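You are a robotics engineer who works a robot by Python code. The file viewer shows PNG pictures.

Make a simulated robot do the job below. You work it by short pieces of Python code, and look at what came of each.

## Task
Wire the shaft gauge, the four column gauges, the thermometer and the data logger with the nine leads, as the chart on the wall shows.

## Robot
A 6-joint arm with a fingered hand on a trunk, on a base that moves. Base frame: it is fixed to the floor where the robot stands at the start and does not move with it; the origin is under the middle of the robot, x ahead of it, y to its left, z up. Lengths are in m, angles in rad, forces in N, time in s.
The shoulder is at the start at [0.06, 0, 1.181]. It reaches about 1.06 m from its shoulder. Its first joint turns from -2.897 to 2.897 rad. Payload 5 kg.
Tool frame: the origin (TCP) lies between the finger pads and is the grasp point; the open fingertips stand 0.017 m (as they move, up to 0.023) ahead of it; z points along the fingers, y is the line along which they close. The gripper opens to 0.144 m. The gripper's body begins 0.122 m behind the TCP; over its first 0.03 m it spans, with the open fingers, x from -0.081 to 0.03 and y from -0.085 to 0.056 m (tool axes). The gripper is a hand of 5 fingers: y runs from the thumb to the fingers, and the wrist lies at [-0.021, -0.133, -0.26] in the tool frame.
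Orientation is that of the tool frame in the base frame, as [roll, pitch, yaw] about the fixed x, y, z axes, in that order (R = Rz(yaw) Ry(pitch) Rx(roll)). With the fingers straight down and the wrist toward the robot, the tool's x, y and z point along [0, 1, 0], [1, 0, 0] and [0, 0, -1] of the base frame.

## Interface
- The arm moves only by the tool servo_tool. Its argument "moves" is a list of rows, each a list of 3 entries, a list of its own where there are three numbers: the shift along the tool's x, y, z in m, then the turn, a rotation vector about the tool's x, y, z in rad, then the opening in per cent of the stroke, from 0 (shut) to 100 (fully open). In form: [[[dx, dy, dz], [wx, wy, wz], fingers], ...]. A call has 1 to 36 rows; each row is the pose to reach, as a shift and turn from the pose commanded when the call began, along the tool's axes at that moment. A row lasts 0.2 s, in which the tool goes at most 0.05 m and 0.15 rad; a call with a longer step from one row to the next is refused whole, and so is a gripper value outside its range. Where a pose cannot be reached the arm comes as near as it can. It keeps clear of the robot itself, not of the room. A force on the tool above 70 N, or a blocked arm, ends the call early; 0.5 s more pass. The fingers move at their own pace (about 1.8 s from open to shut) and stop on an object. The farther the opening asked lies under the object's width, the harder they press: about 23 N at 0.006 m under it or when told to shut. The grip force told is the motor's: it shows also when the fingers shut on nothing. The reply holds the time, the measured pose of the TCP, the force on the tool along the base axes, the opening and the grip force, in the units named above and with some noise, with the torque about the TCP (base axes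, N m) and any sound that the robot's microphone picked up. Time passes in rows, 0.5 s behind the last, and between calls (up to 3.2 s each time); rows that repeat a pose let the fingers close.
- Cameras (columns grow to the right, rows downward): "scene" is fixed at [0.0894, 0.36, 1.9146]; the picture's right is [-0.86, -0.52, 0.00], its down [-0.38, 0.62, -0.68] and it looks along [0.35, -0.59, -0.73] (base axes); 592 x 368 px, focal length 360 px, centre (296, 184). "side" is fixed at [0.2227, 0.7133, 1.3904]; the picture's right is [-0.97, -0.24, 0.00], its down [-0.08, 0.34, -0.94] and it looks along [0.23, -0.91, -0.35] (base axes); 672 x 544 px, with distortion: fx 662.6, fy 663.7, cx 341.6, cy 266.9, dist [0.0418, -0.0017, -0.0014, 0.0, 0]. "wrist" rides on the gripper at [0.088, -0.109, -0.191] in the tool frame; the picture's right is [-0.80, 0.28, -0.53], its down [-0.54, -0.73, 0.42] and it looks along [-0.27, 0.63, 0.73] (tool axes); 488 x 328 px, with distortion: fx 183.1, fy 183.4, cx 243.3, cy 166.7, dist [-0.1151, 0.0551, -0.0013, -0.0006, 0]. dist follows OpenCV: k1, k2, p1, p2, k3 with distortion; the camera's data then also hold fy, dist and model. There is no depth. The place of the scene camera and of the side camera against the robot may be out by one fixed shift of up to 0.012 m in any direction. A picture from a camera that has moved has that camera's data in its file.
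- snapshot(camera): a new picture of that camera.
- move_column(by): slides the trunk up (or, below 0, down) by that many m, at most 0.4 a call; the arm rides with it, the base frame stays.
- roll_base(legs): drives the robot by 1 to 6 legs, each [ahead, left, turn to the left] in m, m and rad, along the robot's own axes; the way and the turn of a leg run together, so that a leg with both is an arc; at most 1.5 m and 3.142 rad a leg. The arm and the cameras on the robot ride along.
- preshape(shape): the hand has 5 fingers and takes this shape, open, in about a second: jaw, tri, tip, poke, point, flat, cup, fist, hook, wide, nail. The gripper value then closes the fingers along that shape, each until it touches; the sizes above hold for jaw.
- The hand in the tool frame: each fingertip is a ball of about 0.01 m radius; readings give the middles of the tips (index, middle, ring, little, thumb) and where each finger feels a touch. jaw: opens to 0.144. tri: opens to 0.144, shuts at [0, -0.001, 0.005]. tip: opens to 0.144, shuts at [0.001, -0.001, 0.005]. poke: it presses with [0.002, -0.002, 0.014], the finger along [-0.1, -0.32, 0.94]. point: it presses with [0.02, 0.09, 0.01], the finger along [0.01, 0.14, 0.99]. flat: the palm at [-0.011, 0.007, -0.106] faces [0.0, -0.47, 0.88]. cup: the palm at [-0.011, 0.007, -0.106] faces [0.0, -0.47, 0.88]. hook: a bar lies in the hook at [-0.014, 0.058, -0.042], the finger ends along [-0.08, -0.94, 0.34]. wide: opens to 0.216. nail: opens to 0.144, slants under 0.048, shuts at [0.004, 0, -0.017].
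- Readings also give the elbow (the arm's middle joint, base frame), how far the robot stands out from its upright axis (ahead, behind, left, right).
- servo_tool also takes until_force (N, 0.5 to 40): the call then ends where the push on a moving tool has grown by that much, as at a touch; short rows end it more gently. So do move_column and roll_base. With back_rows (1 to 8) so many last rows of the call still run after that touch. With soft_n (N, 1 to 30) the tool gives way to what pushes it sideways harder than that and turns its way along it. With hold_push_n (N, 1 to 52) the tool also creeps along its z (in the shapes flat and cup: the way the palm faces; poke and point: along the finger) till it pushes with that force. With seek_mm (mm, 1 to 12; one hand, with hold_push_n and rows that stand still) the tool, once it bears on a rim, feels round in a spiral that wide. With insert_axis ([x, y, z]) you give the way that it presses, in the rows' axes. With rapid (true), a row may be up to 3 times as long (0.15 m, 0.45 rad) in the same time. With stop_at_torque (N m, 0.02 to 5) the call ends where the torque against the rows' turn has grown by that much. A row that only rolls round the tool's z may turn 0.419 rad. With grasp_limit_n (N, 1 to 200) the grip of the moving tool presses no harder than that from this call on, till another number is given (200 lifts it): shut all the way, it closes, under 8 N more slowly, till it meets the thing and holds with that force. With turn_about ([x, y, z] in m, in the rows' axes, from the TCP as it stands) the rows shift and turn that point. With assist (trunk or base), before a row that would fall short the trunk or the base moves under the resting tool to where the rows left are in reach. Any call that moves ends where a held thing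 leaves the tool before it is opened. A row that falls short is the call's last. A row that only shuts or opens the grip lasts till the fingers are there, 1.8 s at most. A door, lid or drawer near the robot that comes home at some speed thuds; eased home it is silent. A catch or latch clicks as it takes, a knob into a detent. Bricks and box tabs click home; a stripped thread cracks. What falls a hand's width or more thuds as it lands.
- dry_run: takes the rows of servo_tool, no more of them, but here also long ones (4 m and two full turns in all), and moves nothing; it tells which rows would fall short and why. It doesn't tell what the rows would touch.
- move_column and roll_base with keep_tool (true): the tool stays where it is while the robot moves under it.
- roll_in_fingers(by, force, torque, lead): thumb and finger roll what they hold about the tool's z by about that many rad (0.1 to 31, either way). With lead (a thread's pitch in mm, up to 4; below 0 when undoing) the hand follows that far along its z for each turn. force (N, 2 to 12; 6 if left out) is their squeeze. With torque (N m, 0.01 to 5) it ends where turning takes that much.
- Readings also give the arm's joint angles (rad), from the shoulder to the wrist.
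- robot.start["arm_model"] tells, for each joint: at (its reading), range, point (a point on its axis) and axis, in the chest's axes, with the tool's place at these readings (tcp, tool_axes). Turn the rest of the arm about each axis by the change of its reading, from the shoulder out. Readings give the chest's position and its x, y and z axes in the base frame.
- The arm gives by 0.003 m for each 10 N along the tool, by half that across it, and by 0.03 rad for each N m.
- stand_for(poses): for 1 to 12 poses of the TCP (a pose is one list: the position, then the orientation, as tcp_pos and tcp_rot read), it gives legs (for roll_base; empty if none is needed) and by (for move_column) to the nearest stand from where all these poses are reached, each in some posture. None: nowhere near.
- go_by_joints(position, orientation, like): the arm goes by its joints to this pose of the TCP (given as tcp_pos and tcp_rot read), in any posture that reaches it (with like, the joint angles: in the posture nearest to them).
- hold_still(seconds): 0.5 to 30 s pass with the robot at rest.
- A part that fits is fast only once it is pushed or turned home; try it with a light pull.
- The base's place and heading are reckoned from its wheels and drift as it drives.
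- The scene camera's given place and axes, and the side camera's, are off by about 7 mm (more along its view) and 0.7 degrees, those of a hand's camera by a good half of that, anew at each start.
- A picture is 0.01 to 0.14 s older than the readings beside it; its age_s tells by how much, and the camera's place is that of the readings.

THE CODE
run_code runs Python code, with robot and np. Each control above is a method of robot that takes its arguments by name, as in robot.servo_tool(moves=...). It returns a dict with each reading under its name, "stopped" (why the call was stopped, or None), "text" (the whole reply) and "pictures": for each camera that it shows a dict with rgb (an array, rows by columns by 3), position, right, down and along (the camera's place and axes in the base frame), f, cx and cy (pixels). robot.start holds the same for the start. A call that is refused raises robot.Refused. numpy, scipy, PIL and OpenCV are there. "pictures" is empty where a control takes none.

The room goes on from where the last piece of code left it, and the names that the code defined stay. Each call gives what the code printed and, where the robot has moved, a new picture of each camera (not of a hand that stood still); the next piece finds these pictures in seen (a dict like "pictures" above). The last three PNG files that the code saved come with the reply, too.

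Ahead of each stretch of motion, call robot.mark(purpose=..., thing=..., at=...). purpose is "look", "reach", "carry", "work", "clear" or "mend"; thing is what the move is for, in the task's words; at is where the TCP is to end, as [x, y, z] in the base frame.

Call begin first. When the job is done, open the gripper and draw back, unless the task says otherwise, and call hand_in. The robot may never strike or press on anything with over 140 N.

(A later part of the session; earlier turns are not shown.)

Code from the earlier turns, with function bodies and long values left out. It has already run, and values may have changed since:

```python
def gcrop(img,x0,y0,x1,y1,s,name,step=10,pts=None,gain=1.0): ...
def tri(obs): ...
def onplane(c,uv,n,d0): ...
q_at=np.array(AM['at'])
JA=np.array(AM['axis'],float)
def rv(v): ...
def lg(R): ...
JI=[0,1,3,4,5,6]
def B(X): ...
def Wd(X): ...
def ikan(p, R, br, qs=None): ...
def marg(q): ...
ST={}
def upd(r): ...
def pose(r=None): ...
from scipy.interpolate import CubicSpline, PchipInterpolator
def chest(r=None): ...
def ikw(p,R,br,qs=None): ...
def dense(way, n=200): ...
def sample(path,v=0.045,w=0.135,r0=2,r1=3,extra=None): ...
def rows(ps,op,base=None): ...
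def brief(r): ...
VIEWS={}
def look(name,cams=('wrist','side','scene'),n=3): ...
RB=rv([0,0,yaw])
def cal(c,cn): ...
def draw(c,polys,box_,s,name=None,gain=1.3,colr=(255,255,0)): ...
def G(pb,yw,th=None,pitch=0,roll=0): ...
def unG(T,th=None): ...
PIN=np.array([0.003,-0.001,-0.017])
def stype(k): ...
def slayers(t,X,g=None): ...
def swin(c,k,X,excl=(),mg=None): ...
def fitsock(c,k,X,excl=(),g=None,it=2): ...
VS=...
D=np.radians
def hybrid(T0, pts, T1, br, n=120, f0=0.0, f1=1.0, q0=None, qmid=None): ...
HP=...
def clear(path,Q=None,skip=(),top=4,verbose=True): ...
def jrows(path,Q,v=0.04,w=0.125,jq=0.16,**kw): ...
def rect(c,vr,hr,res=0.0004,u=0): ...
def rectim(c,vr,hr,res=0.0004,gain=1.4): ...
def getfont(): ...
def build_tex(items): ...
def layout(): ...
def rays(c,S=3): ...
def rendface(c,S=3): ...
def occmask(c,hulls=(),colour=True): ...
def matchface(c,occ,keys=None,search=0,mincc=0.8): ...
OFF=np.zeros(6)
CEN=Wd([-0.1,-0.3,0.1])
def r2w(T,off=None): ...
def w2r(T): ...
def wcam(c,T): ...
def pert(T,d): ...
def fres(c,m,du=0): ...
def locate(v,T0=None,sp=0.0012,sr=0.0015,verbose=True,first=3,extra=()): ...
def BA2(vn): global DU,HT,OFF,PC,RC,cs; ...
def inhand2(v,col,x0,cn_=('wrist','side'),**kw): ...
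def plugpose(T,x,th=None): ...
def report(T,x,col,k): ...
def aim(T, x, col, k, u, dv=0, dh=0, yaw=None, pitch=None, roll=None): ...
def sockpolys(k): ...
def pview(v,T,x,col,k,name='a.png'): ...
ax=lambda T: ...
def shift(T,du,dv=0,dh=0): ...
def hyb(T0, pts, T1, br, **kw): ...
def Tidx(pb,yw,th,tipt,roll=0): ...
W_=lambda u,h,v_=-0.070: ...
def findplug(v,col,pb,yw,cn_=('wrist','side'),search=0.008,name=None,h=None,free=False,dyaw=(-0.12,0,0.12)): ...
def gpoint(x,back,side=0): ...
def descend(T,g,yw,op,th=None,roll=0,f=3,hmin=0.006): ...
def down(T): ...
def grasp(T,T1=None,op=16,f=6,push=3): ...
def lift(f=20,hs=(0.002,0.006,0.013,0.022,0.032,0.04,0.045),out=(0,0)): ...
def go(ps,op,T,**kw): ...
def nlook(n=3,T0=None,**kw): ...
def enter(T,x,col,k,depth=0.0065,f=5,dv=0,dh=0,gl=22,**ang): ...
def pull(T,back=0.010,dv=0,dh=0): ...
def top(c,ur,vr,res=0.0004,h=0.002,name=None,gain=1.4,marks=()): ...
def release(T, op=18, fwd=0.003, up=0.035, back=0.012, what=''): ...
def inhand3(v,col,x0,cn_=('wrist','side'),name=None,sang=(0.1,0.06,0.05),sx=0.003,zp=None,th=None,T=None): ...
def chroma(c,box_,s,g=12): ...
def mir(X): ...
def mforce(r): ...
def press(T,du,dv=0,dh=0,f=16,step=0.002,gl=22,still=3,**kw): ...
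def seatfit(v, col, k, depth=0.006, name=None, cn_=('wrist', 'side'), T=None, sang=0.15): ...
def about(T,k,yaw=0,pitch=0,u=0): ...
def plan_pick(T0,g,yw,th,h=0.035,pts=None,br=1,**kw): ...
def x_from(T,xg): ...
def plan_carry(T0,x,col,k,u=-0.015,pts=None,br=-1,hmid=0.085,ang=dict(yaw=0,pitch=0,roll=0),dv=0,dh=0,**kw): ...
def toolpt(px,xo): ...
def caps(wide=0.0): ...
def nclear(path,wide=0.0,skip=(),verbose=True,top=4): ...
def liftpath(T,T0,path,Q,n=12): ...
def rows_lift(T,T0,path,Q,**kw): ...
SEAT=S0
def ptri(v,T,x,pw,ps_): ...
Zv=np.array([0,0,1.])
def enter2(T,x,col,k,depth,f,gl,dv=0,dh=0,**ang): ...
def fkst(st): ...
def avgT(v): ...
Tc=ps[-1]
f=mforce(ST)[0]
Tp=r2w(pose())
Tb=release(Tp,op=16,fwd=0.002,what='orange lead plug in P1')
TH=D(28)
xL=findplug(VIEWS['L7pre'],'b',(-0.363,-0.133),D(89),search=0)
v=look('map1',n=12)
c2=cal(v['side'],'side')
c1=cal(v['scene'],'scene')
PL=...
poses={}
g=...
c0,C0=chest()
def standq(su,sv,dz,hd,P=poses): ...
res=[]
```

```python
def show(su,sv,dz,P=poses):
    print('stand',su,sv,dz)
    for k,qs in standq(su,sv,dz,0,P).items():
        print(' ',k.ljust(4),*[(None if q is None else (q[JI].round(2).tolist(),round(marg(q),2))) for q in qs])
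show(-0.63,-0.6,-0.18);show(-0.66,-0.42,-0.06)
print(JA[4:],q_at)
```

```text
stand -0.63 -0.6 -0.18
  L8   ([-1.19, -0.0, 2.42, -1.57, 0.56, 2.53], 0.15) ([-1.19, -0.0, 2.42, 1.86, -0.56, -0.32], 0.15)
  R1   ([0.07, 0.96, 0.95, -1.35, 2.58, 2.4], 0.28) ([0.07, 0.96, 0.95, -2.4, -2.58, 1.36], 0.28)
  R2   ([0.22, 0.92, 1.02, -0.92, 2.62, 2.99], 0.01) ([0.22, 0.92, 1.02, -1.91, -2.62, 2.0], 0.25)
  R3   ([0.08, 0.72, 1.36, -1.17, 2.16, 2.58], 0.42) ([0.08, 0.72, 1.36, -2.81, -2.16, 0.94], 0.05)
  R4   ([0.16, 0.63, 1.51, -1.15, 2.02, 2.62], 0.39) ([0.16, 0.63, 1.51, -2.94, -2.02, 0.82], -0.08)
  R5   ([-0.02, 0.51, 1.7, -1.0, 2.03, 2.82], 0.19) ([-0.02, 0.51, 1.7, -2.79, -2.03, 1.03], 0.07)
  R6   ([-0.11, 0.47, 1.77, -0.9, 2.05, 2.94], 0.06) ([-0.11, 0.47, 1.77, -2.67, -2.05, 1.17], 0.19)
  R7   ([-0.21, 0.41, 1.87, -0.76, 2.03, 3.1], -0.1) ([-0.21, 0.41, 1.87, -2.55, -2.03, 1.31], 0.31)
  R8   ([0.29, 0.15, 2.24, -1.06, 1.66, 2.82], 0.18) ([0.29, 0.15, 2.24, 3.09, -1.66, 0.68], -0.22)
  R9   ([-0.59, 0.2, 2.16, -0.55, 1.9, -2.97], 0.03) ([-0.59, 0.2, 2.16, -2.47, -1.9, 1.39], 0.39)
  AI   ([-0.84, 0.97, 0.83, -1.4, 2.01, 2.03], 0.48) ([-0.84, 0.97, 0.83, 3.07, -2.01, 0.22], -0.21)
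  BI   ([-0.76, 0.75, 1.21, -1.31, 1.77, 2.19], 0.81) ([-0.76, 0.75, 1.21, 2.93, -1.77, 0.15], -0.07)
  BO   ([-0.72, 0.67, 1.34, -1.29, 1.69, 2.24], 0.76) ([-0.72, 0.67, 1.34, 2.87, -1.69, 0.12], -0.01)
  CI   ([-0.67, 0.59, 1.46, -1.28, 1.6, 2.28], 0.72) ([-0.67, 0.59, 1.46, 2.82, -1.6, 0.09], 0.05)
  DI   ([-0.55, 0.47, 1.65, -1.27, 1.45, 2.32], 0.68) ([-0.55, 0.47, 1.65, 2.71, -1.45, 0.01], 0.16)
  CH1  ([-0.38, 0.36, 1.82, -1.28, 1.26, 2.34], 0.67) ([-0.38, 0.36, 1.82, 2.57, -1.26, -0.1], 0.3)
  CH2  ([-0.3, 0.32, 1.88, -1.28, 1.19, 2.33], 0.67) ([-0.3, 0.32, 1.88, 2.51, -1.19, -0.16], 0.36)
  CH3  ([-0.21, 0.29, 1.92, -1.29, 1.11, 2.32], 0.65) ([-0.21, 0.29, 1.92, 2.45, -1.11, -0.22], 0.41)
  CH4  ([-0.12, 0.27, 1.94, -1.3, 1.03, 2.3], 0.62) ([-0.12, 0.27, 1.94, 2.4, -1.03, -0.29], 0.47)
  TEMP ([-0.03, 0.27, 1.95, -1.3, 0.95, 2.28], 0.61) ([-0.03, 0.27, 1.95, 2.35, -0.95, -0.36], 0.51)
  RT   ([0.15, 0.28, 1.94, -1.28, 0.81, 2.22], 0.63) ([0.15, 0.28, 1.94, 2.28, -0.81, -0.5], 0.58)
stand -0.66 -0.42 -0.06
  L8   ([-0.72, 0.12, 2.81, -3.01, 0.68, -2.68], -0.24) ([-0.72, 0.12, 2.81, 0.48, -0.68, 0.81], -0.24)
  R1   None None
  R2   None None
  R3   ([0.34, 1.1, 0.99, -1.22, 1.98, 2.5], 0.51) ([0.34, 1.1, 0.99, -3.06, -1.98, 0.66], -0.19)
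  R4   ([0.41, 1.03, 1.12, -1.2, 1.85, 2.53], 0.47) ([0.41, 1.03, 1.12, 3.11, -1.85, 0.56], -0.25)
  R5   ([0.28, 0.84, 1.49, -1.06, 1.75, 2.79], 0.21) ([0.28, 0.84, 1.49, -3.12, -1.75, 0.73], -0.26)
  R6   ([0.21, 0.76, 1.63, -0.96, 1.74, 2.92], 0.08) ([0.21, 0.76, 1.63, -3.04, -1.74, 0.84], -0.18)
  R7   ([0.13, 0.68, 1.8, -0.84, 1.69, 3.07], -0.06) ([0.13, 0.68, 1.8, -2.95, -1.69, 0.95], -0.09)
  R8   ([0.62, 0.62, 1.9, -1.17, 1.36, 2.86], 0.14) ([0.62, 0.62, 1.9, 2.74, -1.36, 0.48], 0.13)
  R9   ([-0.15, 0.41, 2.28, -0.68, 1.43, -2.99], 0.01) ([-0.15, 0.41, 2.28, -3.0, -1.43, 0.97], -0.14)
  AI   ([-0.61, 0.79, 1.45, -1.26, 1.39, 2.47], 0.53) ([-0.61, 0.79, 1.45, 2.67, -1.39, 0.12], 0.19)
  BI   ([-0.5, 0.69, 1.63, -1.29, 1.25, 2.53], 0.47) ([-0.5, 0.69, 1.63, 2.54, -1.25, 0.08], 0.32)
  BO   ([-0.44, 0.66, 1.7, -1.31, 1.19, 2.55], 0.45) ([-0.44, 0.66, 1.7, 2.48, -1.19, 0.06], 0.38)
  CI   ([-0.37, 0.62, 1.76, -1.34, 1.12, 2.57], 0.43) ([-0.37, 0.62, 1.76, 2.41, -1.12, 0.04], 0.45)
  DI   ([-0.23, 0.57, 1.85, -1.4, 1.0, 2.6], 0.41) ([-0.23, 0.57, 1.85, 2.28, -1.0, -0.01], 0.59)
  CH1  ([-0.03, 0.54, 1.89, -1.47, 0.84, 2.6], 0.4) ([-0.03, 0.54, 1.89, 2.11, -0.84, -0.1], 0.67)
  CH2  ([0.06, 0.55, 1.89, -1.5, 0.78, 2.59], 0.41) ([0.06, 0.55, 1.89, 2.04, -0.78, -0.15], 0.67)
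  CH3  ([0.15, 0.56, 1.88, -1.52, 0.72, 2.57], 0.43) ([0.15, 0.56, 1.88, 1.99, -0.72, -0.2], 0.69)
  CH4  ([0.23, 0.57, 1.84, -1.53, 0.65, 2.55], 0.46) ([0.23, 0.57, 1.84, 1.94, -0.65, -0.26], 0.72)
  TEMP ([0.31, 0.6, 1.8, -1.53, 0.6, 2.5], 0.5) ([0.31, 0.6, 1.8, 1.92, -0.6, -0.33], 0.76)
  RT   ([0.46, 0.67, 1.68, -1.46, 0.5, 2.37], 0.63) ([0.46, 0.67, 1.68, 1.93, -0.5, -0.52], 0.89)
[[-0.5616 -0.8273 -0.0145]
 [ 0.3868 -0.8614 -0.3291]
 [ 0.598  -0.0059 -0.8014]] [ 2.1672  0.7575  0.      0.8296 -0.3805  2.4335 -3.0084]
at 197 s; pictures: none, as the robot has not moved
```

```python
def mkposes(items,th=28):
    P={}
    for k in items:
        t=D(th if k not in ('R8','R9','CH4','TEMP','RT') else 22)
        if k in PL: a,b,y=PL[k];g=gpoint([a,b,D(y)],0.023);P[k]=G([*g,0.01],D(y-3),t);P[k+'^']=G([*g,0.06],D(y-3),t)
        else: P[k]=G([-0.02,VS[k],0.05],D(-3),t)
    return P
GA=['L8','BO','R7','CI','R6','AI','R5','DI'];GB=['R2','CH1','R3','BI','R4','CH2','R1','CH3'];GC=['R8','CH4','R9','TEMP','RT']
def search(items,sus,svs,dzs,n=8):
    P=mkposes(items);res=[]
    for su in sus:
      for sv in svs:
        for dz in dzs:
            C=RB;c=Wd([su,sv,B(c0)[2]+dz])-C@[0.0617,0.0016,0];m={}
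            for k,(p,R) in P.items():
                q=ikan(C.T@(p-c),C.T@R,1,None);m[k]=min(marg(q),9 if q is None else q[5]-0.05)
                if m[k]<-0.3: break
            k=min(m,key=m.get);res.append((round(float(m[k]),2),su,sv,dz,k))
    for r_ in sorted(res)[::-1][:n]: print(r_)
sus=(-0.6,-0.64,-0.68,-0.72,-0.76,-0.8);svs=(-0.38,-0.44,-0.5,-0.55,-0.6);dzs=(0,-0.07,-0.14,-0.21,-0.28)
for nm,it in (('A',GA),('B',GB),('C',GC),('BC',GB+GC),('AB',GA+GB)):
    print(nm);search(it,sus,svs,dzs,6)
```

```text
A
(0.18, -0.68, -0.55, -0.28, 'R7^')
(0.15, -0.64, -0.6, -0.28, 'AI')
(0.14, -0.64, -0.55, -0.28, 'L8')
(0.1, -0.6, -0.55, -0.28, 'L8')
(0.1, -0.6, -0.6, -0.28, 'R7')
(0.1, -0.68, -0.55, -0.21, 'R7')
B
(0.12, -0.6, -0.44, -0.07, 'R2')
(0.11, -0.64, -0.5, -0.07, 'R2^')
(0.08, -0.6, -0.5, -0.14, 'R2')
(0.05, -0.6, -0.38, 0, 'CH2')
(0.03, -0.6, -0.44, 0, 'R2')
(0.02, -0.64, -0.5, 0, 'R2')
C
(0.44, -0.76, -0.38, -0.28, 'R9')
(0.41, -0.72, -0.38, -0.28, 'R9')
(0.39, -0.68, -0.38, -0.28, 'R9')
(0.36, -0.76, -0.44, -0.28, 'R9')
(0.33, -0.64, -0.38, -0.28, 'R9')
(0.32, -0.72, -0.44, -0.28, 'R9')
BC
(0.01, -0.64, -0.5, 0, 'R9^')
(-0.01, -0.6, -0.44, 0, 'R9^')
(-0.05, -0.64, -0.55, -0.07, 'R2')
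(-0.06, -0.6, -0.5, -0.07, 'R2')
(-0.07, -0.6, -0.38, 0, 'R9^')
(-0.07, -0.64, -0.6, -0.14, 'R9^')
AB
(-0.07, -0.6, -0.6, -0.21, 'R7')
(-0.1, -0.64, -0.55, -0.14, 'R7')
(-0.11, -0.6, -0.6, -0.07, 'L8')
(-0.11, -0.6, -0.6, -0.14, 'R7^')
(-0.11, -0.64, -0.5, 0, 'R6')
(-0.11, -0.64, -0.6, -0.07, 'R6')
at 197 s; pictures: none, as the robot has not moved
```

```python
PL['R2']=(-0.15,-0.735,-133);PL['R7']=(-0.291,-0.617,-96)
pairs=[('L8','BO'),('R7','CI'),('R6','AI'),('R5','DI'),('R2','CH1'),('R3','BI'),('R4','CH2'),('R1','CH3'),('R8','CH4'),('R9','RT')]
dzs=np.arange(0,-0.36,-0.05)
def table(su,sv):
    M=np.zeros((len(pairs),len(dzs)))
    for i,pr in enumerate(pairs):
        P=mkposes(pr)
        for j,dz in enumerate(dzs):
            c=Wd([su,sv,B(c0)[2]+dz])-RB@[0.0617,0.0016,0];m=9
            for k,(p,R) in P.items():
                q=ikan(RB.T@(p-c),RB.T@R,1,None);m=min(m,marg(q),9 if q is None else q[5]-0.05)
                if m<-0.3: break
            M[i,j]=max(m,-1)
    return M
TB={}
for su in (-0.61,-0.64,-0.67):
    for sv in (-0.5,-0.53,-0.56,-0.59):
        M=TB[su,sv]=table(su,sv);print(su,sv,M.max(1).round(2),M.max(1).min().round(2))
for key in ((-0.64,-0.56),(-0.64,-0.53)): print(key,dzs);print(TB[key].round(2))
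```

```text
-0.61 -0.5 [0.13 0.29 0.32 0.43 0.13 0.52 0.63 0.43 0.65 0.21] 0.13
-0.61 -0.53 [0.19 0.25 0.28 0.4  0.13 0.49 0.59 0.39 0.6  0.14] 0.13
-0.61 -0.56 [0.26 0.22 0.25 0.37 0.06 0.46 0.56 0.35 0.56 0.09] 0.06
-0.61 -0.59 [0.32 0.19 0.21 0.34 0.01 0.43 0.53 0.33 0.49 0.12] 0.01
-0.64 -0.5 [0.16 0.25 0.35 0.47 0.13 0.54 0.56 0.33 0.64 0.23] 0.13
-0.64 -0.53 [0.22 0.21 0.32 0.44 0.14 0.52 0.53 0.33 0.6  0.16] 0.14
-0.64 -0.56 [0.28 0.17 0.29 0.41 0.06 0.5  0.51 0.33 0.56 0.1 ] 0.06
-0.64 -0.59 [0.35 0.14 0.26 0.38 0.07 0.48 0.48 0.33 0.52 0.09] 0.07
-0.67 -0.5 [ 0.2   0.26  0.4   0.45  0.03  0.56  0.6  -0.1   0.73  0.25] -0.1
-0.67 -0.53 [0.26 0.22 0.37 0.42 0.19 0.54 0.59 0.1  0.68 0.19] 0.1
-0.67 -0.56 [0.32 0.19 0.34 0.39 0.14 0.5  0.56 0.16 0.64 0.14] 0.14
-0.67 -0.59 [0.38 0.16 0.18 0.36 0.05 0.47 0.53 0.18 0.61 0.08] 0.05
(-0.64, -0.56) [ 0.   -0.05 -0.1  -0.15 -0.2  -0.25 -0.3  -0.35]
[[ 0.05 -0.12 -0.12  0.04  0.07  0.13  0.2   0.28]
 [-0.05 -0.12 -0.12 -0.07  0.03  0.15  0.17 -1.  ]
 [-0.11 -0.1  -0.03  0.06  0.16  0.29  0.17 -1.  ]
 [-0.06  0.01  0.09  0.18  0.29  0.41  0.25 -0.12]
 [-0.08 -0.02  0.06 -0.01 -1.   -1.   -1.   -1.  ]
 [ 0.18  0.25  0.32  0.42  0.5   0.32  0.05 -1.  ]
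 [ 0.15  0.22  0.29  0.39  0.49  0.51  0.32  0.05]
 [ 0.19  0.33  0.32  0.12 -1.   -1.   -1.   -1.  ]
 [-0.04  0.07  0.18  0.29  0.41  0.49  0.56  0.52]
 [ 0.06  0.   -0.06 -0.13 -0.13 -0.03  0.1  -0.22]]
(-0.64, -0.53) [ 0.   -0.05 -0.1  -0.15 -0.2  -0.25 -0.3  -0.35]
[[-0.03 -0.09 -0.09 -0.03 -0.    0.06  0.13  0.22]
 [-0.08 -0.13 -0.13 -0.04  0.06  0.18  0.21 -1.  ]
 [-0.14 -0.08 -0.    0.09  0.19  0.32  0.21 -1.  ]
 [-0.03  0.04  0.12  0.21  0.32  0.44  0.3  -0.01]
 [-0.01  0.05  0.14 -0.15 -1.   -1.   -1.   -1.  ]
 [ 0.22  0.28  0.36  0.45  0.52  0.35  0.1  -1.  ]
 [ 0.19  0.25  0.33  0.42  0.53  0.53  0.35  0.1 ]
 [ 0.18  0.33  0.32  0.11 -1.   -1.   -1.   -1.  ]
 [ 0.    0.1   0.21  0.33  0.45  0.53  0.6   0.58]
 [ 0.04 -0.03 -0.1  -0.1  -0.09  0.02  0.16 -0.25]]
at 197 s; pictures: none, as the robot has not moved
```

```python
hf=-0.862
a=np.linspace(0,2*np.pi,40)
def ring(u,v_,r,h): return Wd(np.c_[u+r*np.cos(a),v_+r*np.sin(a),np.full(40,h)])
im=draw(c1,[ring(-0.712,-0.545,0.32,hf),ring(-0.712,-0.545,0.32,hf+0.3),ring(-0.80,-0.176,0.32,hf+0.3)],(200,150,592,368),3.4,gain=2.2,name='a.png') if False else None
img=dict(c1);img['rgb']=np.clip(255*(c1['rgb']/255.)**0.55,0,255).astype(np.uint8)
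draw(img,[ring(-0.712,-0.545,0.32,hf),ring(-0.80,-0.176,0.32,hf+0.3)],(200,150,592,368),3.4,gain=1,name='a.png')
img=dict(c2);img['rgb']=np.clip(255*(c2['rgb']/255.)**0.6,0,255).astype(np.uint8)
draw(img,[],(300,240,672,544),3.2,gain=1,name='b.png')
for px in ((453,400),(468,400),(447,530),(462,530)): print(B(onplane(c2,px,RB[:,1],RB[:,1]@Wd([0,-0.9,0]))))
for px in ((372,250),(380,215)): print(B(onplane(c1,px,RB[:,0],RB[:,0]@Wd([-0.41,0,0]))))
print(ST['text'])
```

```text
[-0.3757 -0.9    -0.3774]
[-0.4136 -0.9    -0.3684]
[-0.3794 -0.9    -0.7868]
[-0.4203 -0.9    -0.7724]
[-0.41   -0.8561 -0.5696]
[-0.41   -0.8289 -0.2454]
time: 196.8
tcp_pos: [0.7947, 0.0494, 0.9329]
tcp_rot: [3.123, -0.402, -0.189]
force: [-0.2, 0.5, 0.1]
torque: [-0.01, 0.02, -0.01]
opening: 0.0238
finger_force: 0.1
shape: nail
fingertips: [[0.0025, 0.0221, -0.016], [-0.012, -0.0055, -0.0669], [-0.0345, -0.0096, -0.0803], [-0.0519, -0.0109, -0.0898], [0.0024, -0.0231, -0.0184]]
joint angles: [-0.311, 0.942, 0.0, 1.216, 2.698, -1.395, -0.117]
elbow: [0.3537, 0.0942, 1.3546]
joints allow a turn about the tool's z of: [0.175, -2.094]
trunk travel left (down, up): [-0.59, 0.0]
robot x, y, heading: [-0.0017, -0.0009, 0.003]
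stands out: [0.836, 0.319, 0.319, 0.319]
chest position: [0.0029, 0.001, 1.1814]
chest axes: [[1.0, 0.0, -0.0017], [0.0, 1.0, -0.0009], [0.0017, 0.0009, 1.0]]
at 197 s; pictures: a.png, b.png
```

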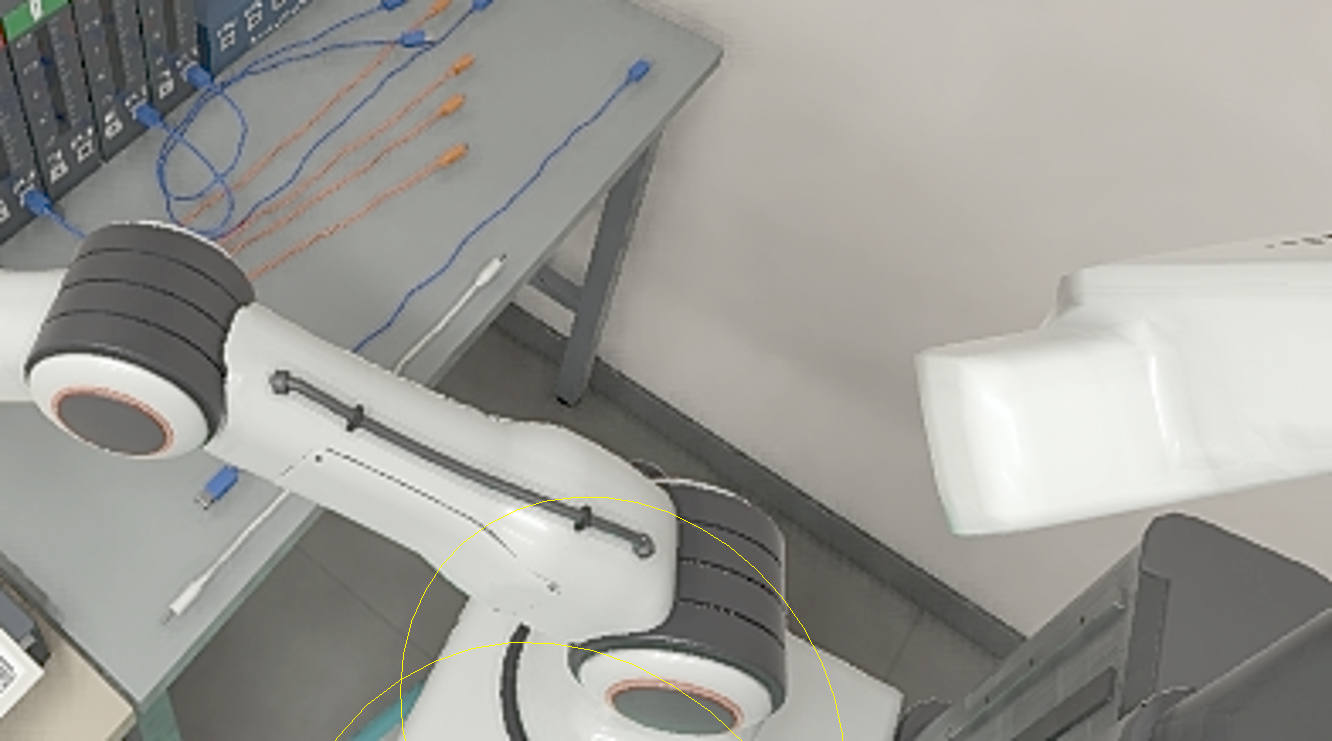

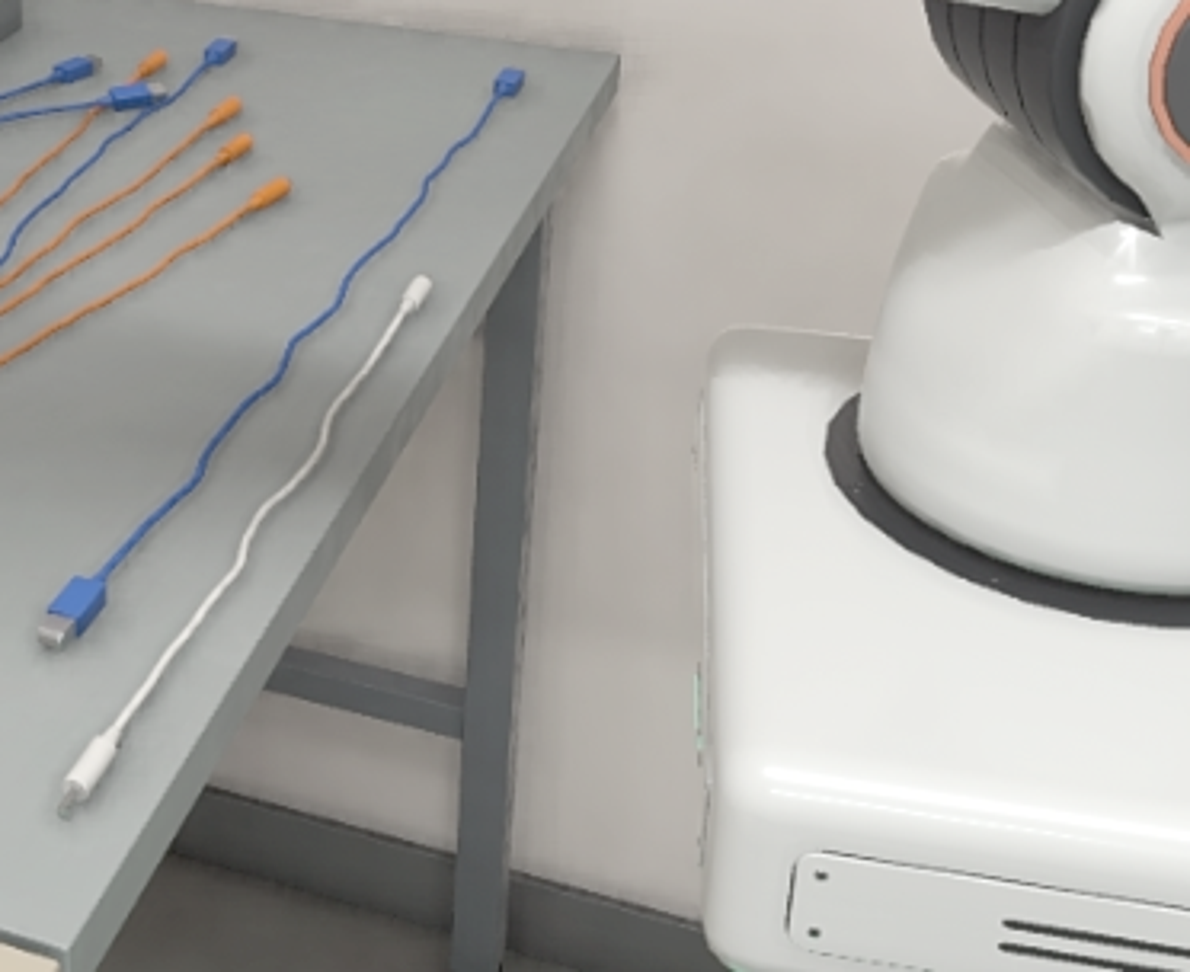

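```python
print('leg',B(onplane(c1,(366.8,267.6),Zv,0.0)))
TH=D(28);dB=np.array([-0.65,-0.54,0])-np.r_[B(c0+C0@[0.0617,0,0])[:2],0];dB[2]=-0.28;dW=RB@dB;print(dW)
g=gpoint(xL,0.022);Tpre=G([*g,0.075],xL[2]-D(3));Tnow=(Tpre[0]-dW,Tpre[1]);print(unG(Tnow),ikw(*w2r(Tnow),1))
path,Q=hyb(Tb,[[-0.085,0.015,0.14],[-0.25,0.10,0.27]],Tnow,1,n=160,f0=0.04,qmid=(0,0.1,0));clear(path,Q,top=5)
for i in range(0,160,12): print(i,*unG(path[i]),Q[i][JI].round(2),B(path[i][0]+path[i][1]@np.array(HP['cam'][0])).round(2))
ps=jrows(path,Q,v=0.045,w=0.135,jq=0.17);print(len(ps));print(robot.dry_run(moves=rows(ps,16,Tb))['text'])
```

```text
leg [-0.3876 -0.9196 -0.862 ]
[ 0.0261 -0.3835 -0.28  ]
(array([-0.4506,  0.218 ,  0.355 ]), array([86.0705, -0.    ,  0.    ])) [-0.8906 -0.4105  0.      2.3247 -0.8862  0.7438  1.5397]
clear [(('thumb', 'gauge'), 0.02, 0), (('idx', 'gauge'), 0.021, 0), (('dip', 'gauge'), 0.026, 0), (('ip', 'gauge'), 0.032, 0), (('pip', 'gauge'), 0.048, 0)]
0 [-0.029   0.0027  0.0886] [-1.8946 -4.973  -0.9458] [-0.31  0.93  1.23  2.7  -1.39 -0.11] [-0.02  0.12  0.29]
12 [-0.0589  0.0088  0.1173] [ 1.4715 -3.0781 -1.9301] [-0.35  0.79  1.42  2.61 -1.33 -0.07] [-0.06  0.13  0.32]
24 [-0.0889  0.0172  0.1444] [ 8.5431  2.6335 -2.4952] [-0.39  0.63  1.68  2.39 -1.18  0.03] [-0.13  0.14  0.34]
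36 [-0.1188  0.0287  0.1707] [17.0146  8.8507 -1.1421] [-0.41  0.46  1.92  2.14 -1.    0.14] [-0.19  0.13  0.37]
48 [-0.1486  0.0431  0.1967] [25.5306 15.0389  2.2358] [-0.41  0.3   2.13  1.85 -0.81  0.28] [-0.25  0.11  0.4 ]
60 [-0.1786  0.0596  0.2217] [33.1559 20.4335  7.0048] [-0.38  0.14  2.28  1.53 -0.61  0.42] [-0.3   0.09  0.42]
72 [-0.209   0.0772  0.2448] [39.9078 24.082  12.0348] [-0.34  0.02  2.38  1.2  -0.4   0.57] [-0.33  0.07  0.45]
84 [-0.2401  0.095   0.2653] [46.4151 25.2019 16.0642] [-0.3  -0.09  2.43  0.87 -0.2   0.73] [-0.35  0.06  0.47]
96 [-0.2722  0.1127  0.2831] [53.2201 23.5576 18.116 ] [-0.29 -0.18  2.44  0.53 -0.    0.89] [-0.37  0.06  0.49]
108 [-0.3049  0.1311  0.2998] [60.3949 19.6379 17.7711] [-0.33 -0.25  2.42  0.2   0.18  1.04] [-0.39  0.08  0.52]
120 [-0.3382  0.1503  0.3154] [67.4198 14.3179 15.2987] [-0.41 -0.31  2.38 -0.1   0.35  1.18] [-0.42  0.11  0.54]
132 [-0.3721  0.1703  0.3295] [73.8286  8.7766 11.2596] [-0.54 -0.35  2.35 -0.39  0.49  1.31] [-0.46  0.15  0.55]
144 [-0.4066  0.191   0.3421] [79.5463  4.0408  6.3057] [-0.69 -0.38  2.33 -0.64  0.62  1.42] [-0.5   0.18  0.56]
156 [-0.4417  0.2125  0.3527] [84.7955  0.6362  1.2004] [-0.85 -0.41  2.32 -0.84  0.72  1.52] [-0.56  0.21  0.56]
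25
every row is in reach
fingertips at the last pose, as now bent (base frame): [[0.434, 0.327, 1.215], [0.398, 0.297, 1.253], [0.388, 0.273, 1.253], [0.382, 0.254, 1.254], [0.39, 0.337, 1.216]]
at 197 s; pictures: scene, wrist, side
```

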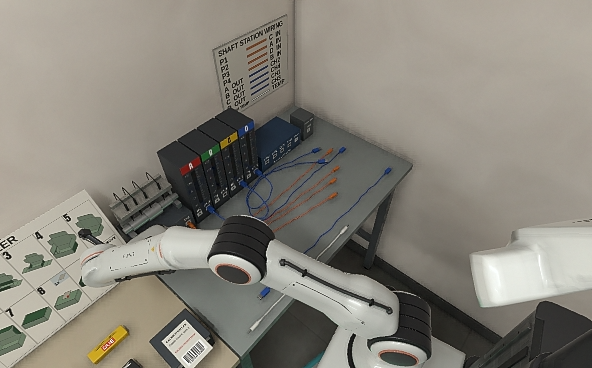

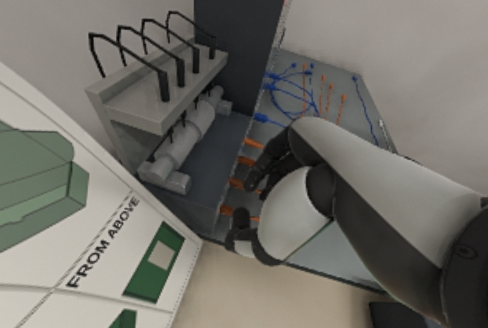

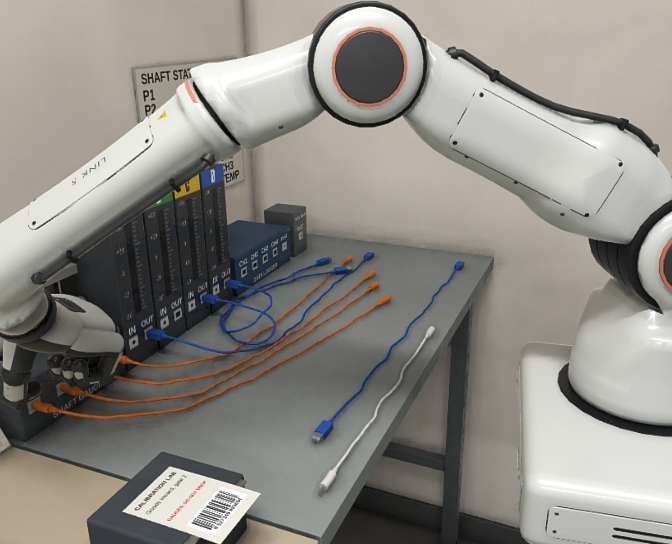

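```python
robot.mark(purpose='reach',thing='blue lead, plug for B OUT',at=[float(a) for a in G([*g,0.010],xL[2]-D(3))[0]])
r=go(ps,16,Tb)
assert r['joint angles'][5]>0.3 and r['joint angles'][4]<0
r=upd(robot.roll_base(legs=[[float(dW[0]),float(dW[1]),0.0]]));brief(r);print(r['text'])
```

```text
t 202.8 stop None B [-0.449   0.2235  0.337 ] F(b) [0.2004 1.2489 0.3   ] T [-0.0115  0.0082  0.    ] op 0.0241 ff 0.0 q [-0.88  -0.394  2.313 -0.874  0.737  1.525]
   > joints allow a turn about the tool's z of: [3.316, -0.349]
t 205.3 stop None B [-0.3593 -0.1603  0.3369] F(b) [ 0.0324 -0.1974  0.1   ] T [ 0.028   0.0147 -0.01  ] op 0.0241 ff 0.0 q [-0.88  -0.394  2.313 -0.874  0.737  1.525]
time: 205.3
tcp_pos: [0.439, -0.0549, 1.1989]
tcp_rot: [3.142, -0.485, 1.33]
force: [0.0, -0.2, 0.1]
torque: [0.03, 0.01, -0.01]
opening: 0.0241
finger_force: 0.0
shape: nail
fingertips: [[0.0025, 0.0221, -0.016], [-0.012, -0.0055, -0.0669], [-0.0347, -0.0102, -0.0792], [-0.0511, -0.0111, -0.0885], [0.0024, -0.0231, -0.0184]]
joint angles: [-0.88, -0.394, 0.0, 2.313, -0.874, 0.737, 1.525]
elbow: [0.0186, -0.4666, 1.5215]
trunk travel left (down, up): [-0.59, 0.0]
robot x, y, heading: [0.0245, -0.3879, -0.005]
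stands out: [0.491, 0.319, 0.364, 0.319]
chest position: [0.0229, -0.3871, 1.1829]
chest axes: [[1.0, -0.009, 0.0], [0.009, 1.0, -0.0011], [0.0, 0.0011, 1.0]]
at 205 s; pictures: scene, wrist, side
```

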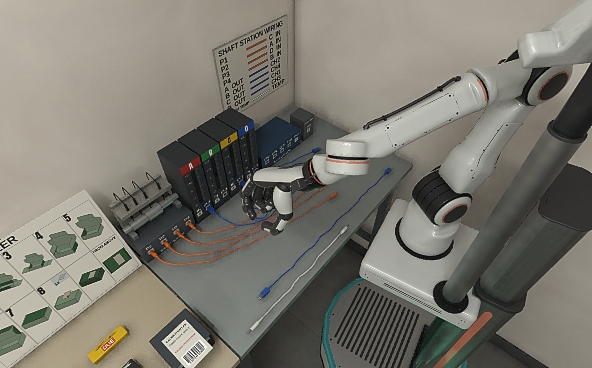

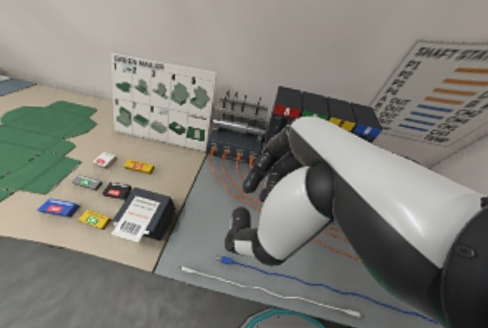

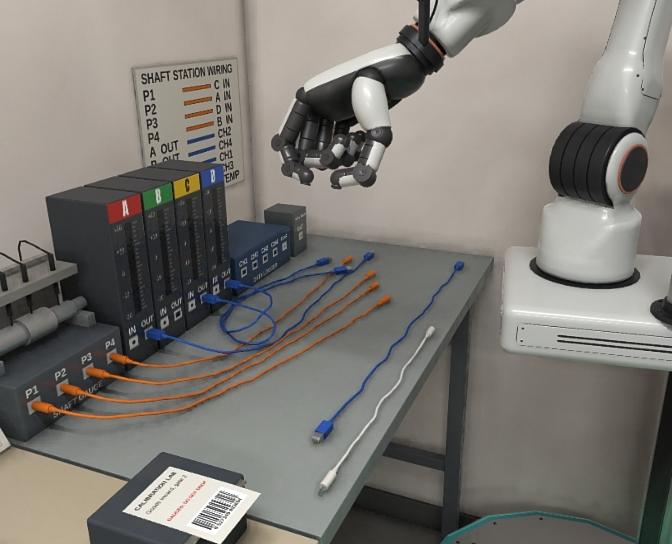

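```python
v=look('standR0',n=6);c1=cal(v['scene'],'scene');c2=cal(v['side'],'side')
cl_=[]
for a_,b_ in (((362,264),(503,308)),((397,200),(508,250))):
    X,e=tri([(c1,a_),(c2,b_)]);print(B(X),e);cl_.append(B(X)[0])
assert max(cl_)<-0.48
r=upd(robot.move_column(by=-0.28));brief(r)
v=look('standR1',n=6)
```

```text
[-0.5642 -0.3454  0.1378] [array([-0.9, -0.7]), array([2.2, 0.6])]
[-0.5218 -0.625   0.1322] [array([-0.4, -0.2]), array([0.8, 0.2])]
t 209.2 stop None B [-0.3598 -0.1591  0.057 ] F(b) [-0.0987 -0.0162 -0.2   ] T [0.   0.   0.01] op 0.0241 ff 0.1 q [-0.881 -0.394  2.311 -0.874  0.738  1.524]
at 209 s; pictures: scene, wrist, side
```

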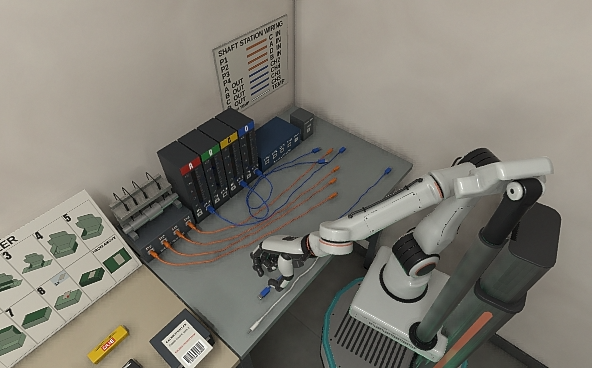

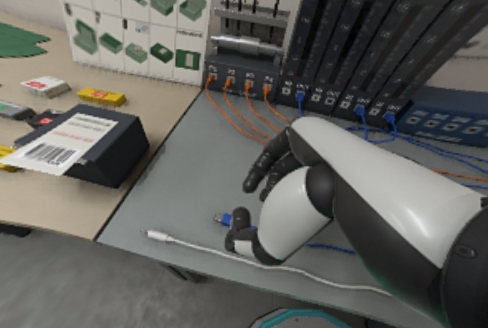

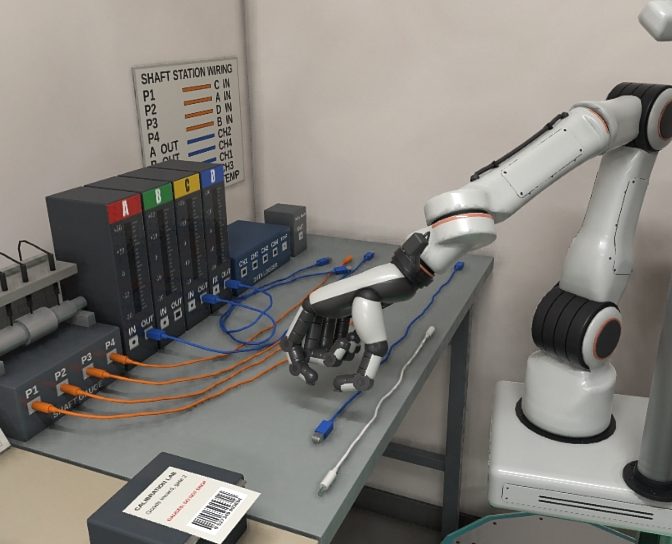

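```python
BIAS=np.zeros(3); OFF0=OFF.copy(); print(CEN,B(CEN))
def offfrom(v):
    a=avgT(v);T=v['T'];rr=lg(T[1]@a[1].T);return np.r_[T[0]-CEN-rv(rr)@(a[0]-CEN),rr]
for nm in ('standR0','standR1'):
    vv=VIEWS[nm];T=locate(vv,sp=np.array([0.008,0.008,0.001]),sr=np.array([0.002,0.002,0.012]),first=6);print(offfrom(vv))
v=VIEWS['standR1'];xg=findplug(v,'b',xL[:2],xL[2],cn_=('wrist',),search=0.004);print(xL)
```

```text
[ 0.6723 -0.2348  0.962 ] [-0.1 -0.3  0.1]
locate n 4 shift(b) mm [ 0.3  6.  -0.4] rot mrad [-0.2  0.2  0.9] sg [1.8 3.3 1.1 2.  2.  8.3] cost 4.6
[0.0022 0.0068 0.0003 0.0005 0.0005 0.003 ]
locate n 38 shift(b) mm [0.2 4.1 1. ] rot mrad [ 0.3 -0.6  4.2] sg [0.5 0.3 0.7 0.6 1.7 1.1] cost 22.6
[ 0.0024  0.0058  0.0019  0.0008 -0.0003  0.0064]
plug front [-0.3619 -0.1341  0.0042] yaw,pitch,roll [89.5  0.   0. ] cost 107 n [299]
[-0.3624 -0.1343  1.5546  0.0042  0.      0.    ]
at 209 s; pictures: none, as the robot has not moved
```

```python
OFF=np.array([0.0024,0.0058,0.0015,0.0006,0.0,0.0062]);T=v['T']
TH=D(29.5);g=gpoint(xL,0.023);yw=xL[2]-D(2)
xa=np.array([0.023,0,-0.0045,D(1.5),D(2.5),0]);Te=aim(G([*g,0.01],yw),xa,'b','BO',0.0118+0.003,yaw=0,pitch=0,roll=0);clear([Te],[ikw(*w2r(Te),1)]);print(ikw(*w2r(Te),1))
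T1=G([*g,0.026],yw);ps=sample(dense([T,T1]),v=0.014,w=0.05,r0=1,r1=1)
r=go(ps,16,T)
v,T=nlook(4);print(unG(T))
xL=findplug(v,'b',xL[:2],xL[2],search=0,name='b.png');g=gpoint(xL,0.023);yw=xL[2]-D(2)
r=descend(T,g,yw,16);T=r2w(pose());print(unG(T))
```

```text
clear [(('cam', 'cols'), 0.005, 0), (('thumb', 'cols'), 0.009, 0), (('ip', 'cols'), 0.009, 0), (('idx', 'cols'), 0.01, 0)]
[-0.4603  0.5292  0.      1.3058 -1.3203  1.7504  1.994 ]
t 210.6 stop None B [-0.3606 -0.1574  0.0067] F(b) [-0.5905  0.5111 -1.2   ] T [0.0197 0.0032 0.01  ] op 0.0241 ff 0.0 q [-0.871 -0.347  2.41  -0.976  0.571  1.74 ]
   > joints allow a turn about the tool's z of: [3.316, -0.349]
locate n 27 shift(b) mm [-0.4  0.1 -0.1] rot mrad [ 0.8 -0.2 -0.5] sg [0.5 0.3 0.5 0.6 1.4 1. ] cost 13.8
(array([-0.3619, -0.1574,  0.0249]), array([86.9009, -0.337 ,  0.0014]))
plug front [-0.3619 -0.1343  0.0042] yaw,pitch,roll [89.1  0.   0. ] cost 933 n [639, 615]
t 212.6 stop stopped in row 7: the force on the tool changed by as much as was asked; the commanded pose now lies on the row's line, as far along as the tool got B [-0.3632 -0.1552 -0.0066] F(b) [0.2637 0.2459 1.7   ] T [-0.028  -0.0147 -0.02  ] op 0.0232 ff 0.0 q [-0.867 -0.333  2.442 -1.03   0.518  1.829]
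   > touch: [[-0.0027, 0.0153, -0.0073], -, -, -, -]
   > joints allow a turn about the tool's z of: [3.491, -0.349]
   > stopped in row 7: the force on the tool changed by as much as was asked; the commanded pose now lies on the row's line, as far along as the tool got
(array([-0.364 , -0.1565,  0.0113]), array([87.4063,  0.3274, -0.0223]))
at 213 s; pictures: scene, wrist, side, b.png
```

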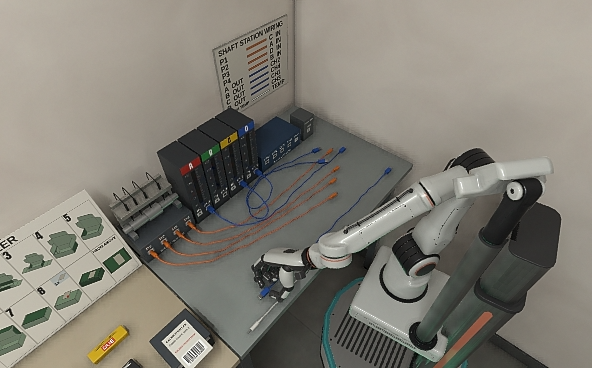

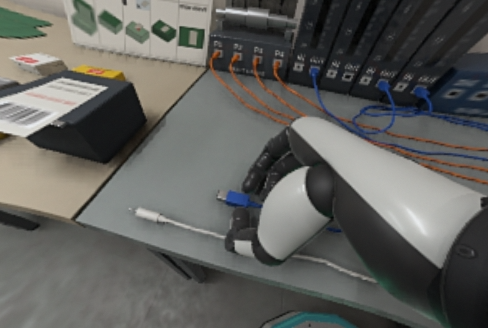

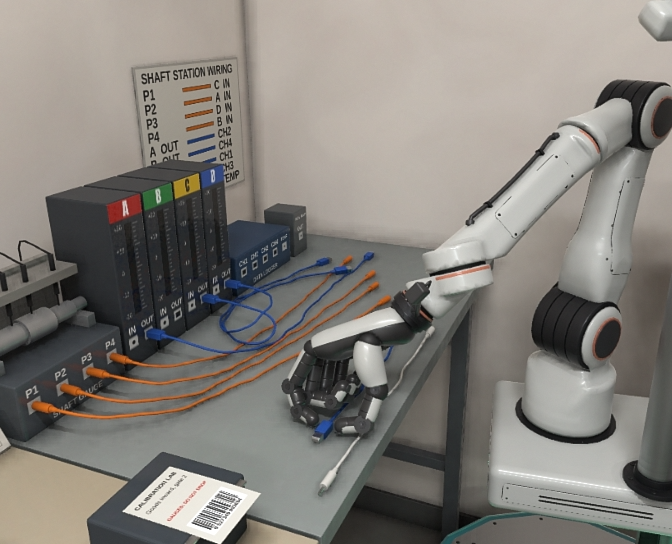

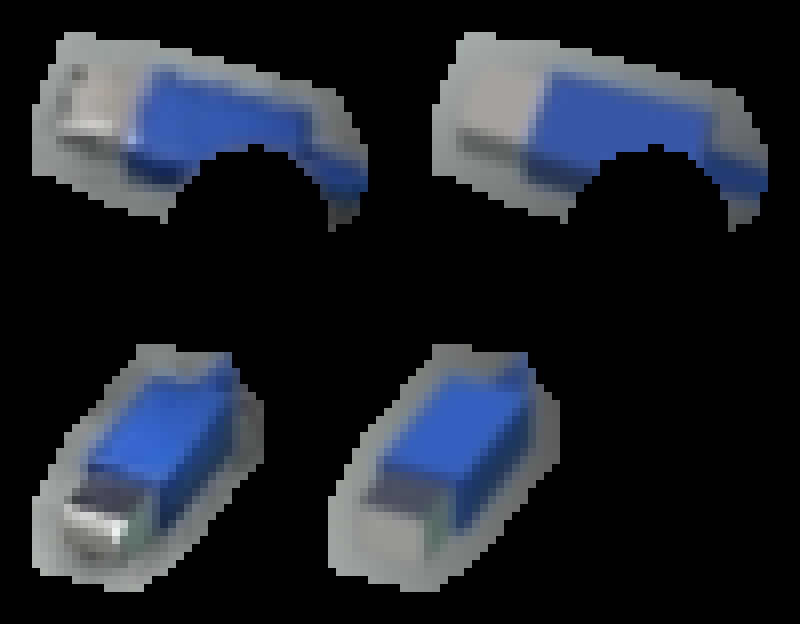

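```python
r=grasp(T)
assert r['touch'] and r['touch'][0] and r['touch'][4]
v=look('L8g',n=6);T=locate(v);print(unG(T))
xg=findplug(v,'b',xL[:2],xL[2],search=0);x=x_from(T,xg);print(x)
def qpath(path,br=1):
    Q=[];q=None
    for T_ in path:
        q=ikw(*w2r(T_),br,q);assert q is not None;Q.append(q.copy())
    Q=np.array(Q);Q[:,4:]=np.unwrap(Q[:,4:],axis=0);return Q
def cart(T0,mids,T1,n=120,f0=0.0,f1=1.0,via=None,br=1,verbose=True):
    # pinch on a smooth line; the turn spread evenly between f0 and f1 of the way
    P_=np.array([B(T0[0]+T0[1]@PIN)]+[list(p) for p in mids]+[B(T1[0]+T1[1]@PIN)])
    s=np.r_[0,np.cumsum(np.linalg.norm(np.diff(P_,axis=0),axis=1))];s/=s[-1];t=np.linspace(0,1,n)
    line=PchipInterpolator(s,P_)(t) if len(P_)>2 else P_[0]+np.outer(t,P_[1]-P_[0])
    a=np.clip((t-f0)/(f1-f0),0,1);a=0.6*a+0.4*a*a*(3-2*a)
    e0=np.radians(unG(T0,0.0)[1]);e1=np.radians(unG(T1,0.0)[1]);e1[0]=e0[0]+((e1[0]-e0[0]+np.pi)%(2*np.pi)-np.pi if via is None else via)
    path=[G(line[i],*(lambda e:(e[0],0.0,e[1],e[2]))(e0+(e1-e0)*a[i])) for i in range(n)]
    Q=qpath(path,br)
    if verbose: clear(path,Q,top=5);nclear(path);print('qmin',Q.min(0)[JI].round(2),'qmax',Q.max(0)[JI].round(2))
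    return path,Q
Tend=aim(T,x,'b','BO',0.0118,yaw=0,pitch=0,roll=0)
robot.mark(purpose='carry',thing='blue lead, plug to B OUT',at=[float(a) for a in w2r(Tend)[0]])
r=lift(20)
v,T=nlook(4);print(unG(T))
x=inhand3(v,'b',x,name='b.png')
T1=aim(T,x,'b','BO',-0.014,yaw=0,pitch=0,roll=0)
path,Q=cart(T,[[-0.31,-0.19,0.078],[-0.17,-0.29,0.085],[-0.07,-0.318,0.060]],T1,f1=0.9);ps=jrows(path,Q);print(len(ps),robot.dry_run(moves=rows(ps,0,T))['text'][:200])
```

```text
t 215.1 stop None B [-0.3621 -0.1567 -0.0072] F(b) [ 0.2267 -1.3815  4.1   ] T [-0.0443  0.0231  0.02  ] op 0.0117 ff 6.5 q [-0.866 -0.33   2.44  -1.031  0.515  1.833]
   > mean force: [-0.45, 0.32, 3.24]
   > touch: [[0.0013, 0.0097, -0.0142], -, -, -, [0.0004, -0.0122, -0.0157]]
   > joints allow a turn about the tool's z of: [3.491, -0.349]
[0.0046, 0.0153, -0.0159] [0.0031, -0.0181, -0.018]
locate n 25 shift(b) mm [-0.1  0.2 -0.3] rot mrad [ 0.2  0.  -0.4] sg [0.4 0.4 0.5 0.6 1.3 1.1] cost 12.4
(array([-0.3625, -0.157 ,  0.0104]), array([87.3881,  0.3187,  0.0525]))
plug front [-0.3624 -0.1339  0.0042] yaw,pitch,roll [91.1  0.   0. ] cost 1039 n [672, 477]
[ 0.023   0.0009 -0.0064  0.0653 -0.0056 -0.0006]
t 217.0 stop None B [-0.363  -0.156   0.0366] F(b) [-0.4919  0.5273 -0.5   ] T [-0.0246  0.0264 -0.04  ] op 0.0102 ff 8.9 q [-0.867 -0.389  2.372 -0.887  0.62   1.609]
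   > touch: [[0.0036, 0.008, -0.0159], -, -, -, [0.0025, -0.008, -0.0181]]
   > joints allow a turn about the tool's z of: [3.316, -0.349]
[0.0046, 0.0153, -0.0159] [0.0027, -0.0167, -0.0179]
locate n 31 shift(b) mm [ 0.1 -0.2 -0.6] rot mrad [0.3 0.1 0.3] sg [0.4 0.3 0.5 0.6 1.3 1. ] cost 20.0
(array([-0.3638, -0.1574,  0.0537]), array([87.4277,  0.3417,  0.0036]))
in hand mm [23.2  0.6 -6.4] [ 3.8  0.6 -1.8] at pinch y,z [-0.9 -6.6] prior [-1.1 -6.2] shift [ 0.  0. -0.] cost 1327
clear [(('ip', 'cols'), 0.036, 119), (('cam', 'cols'), 0.037, 119), (('thumb', 'cols'), 0.037, 119), (('idx', 'cols'), 0.04, 119), (('dip', 'cols'), 0.043, 119)]
plug clear mm [(('thumb', 'AO'), 21.4, 119), (('idx2', 'CO'), 32.0, 119), (('idx', 'CO'), 36.3, 119), (('mid', 'CO'), 46.5, 119)]
qmin [-0.87 -0.4   1.42 -1.31  0.62  1.61] qmax [-0.49  0.45  2.38 -0.89  1.76  2.12]
17 every row is in reach
fingertips at the last pose, as now bent (base frame): [[0.715, -0.284, 0.911], [0.674, -0.257, 0.963], [0.65, -0.248, 0.96], [0.632, -0.242, 0.958], [0.721, -0.252, 0.913]]
at 217 s; pictures: scene, wrist, side, b.png
```

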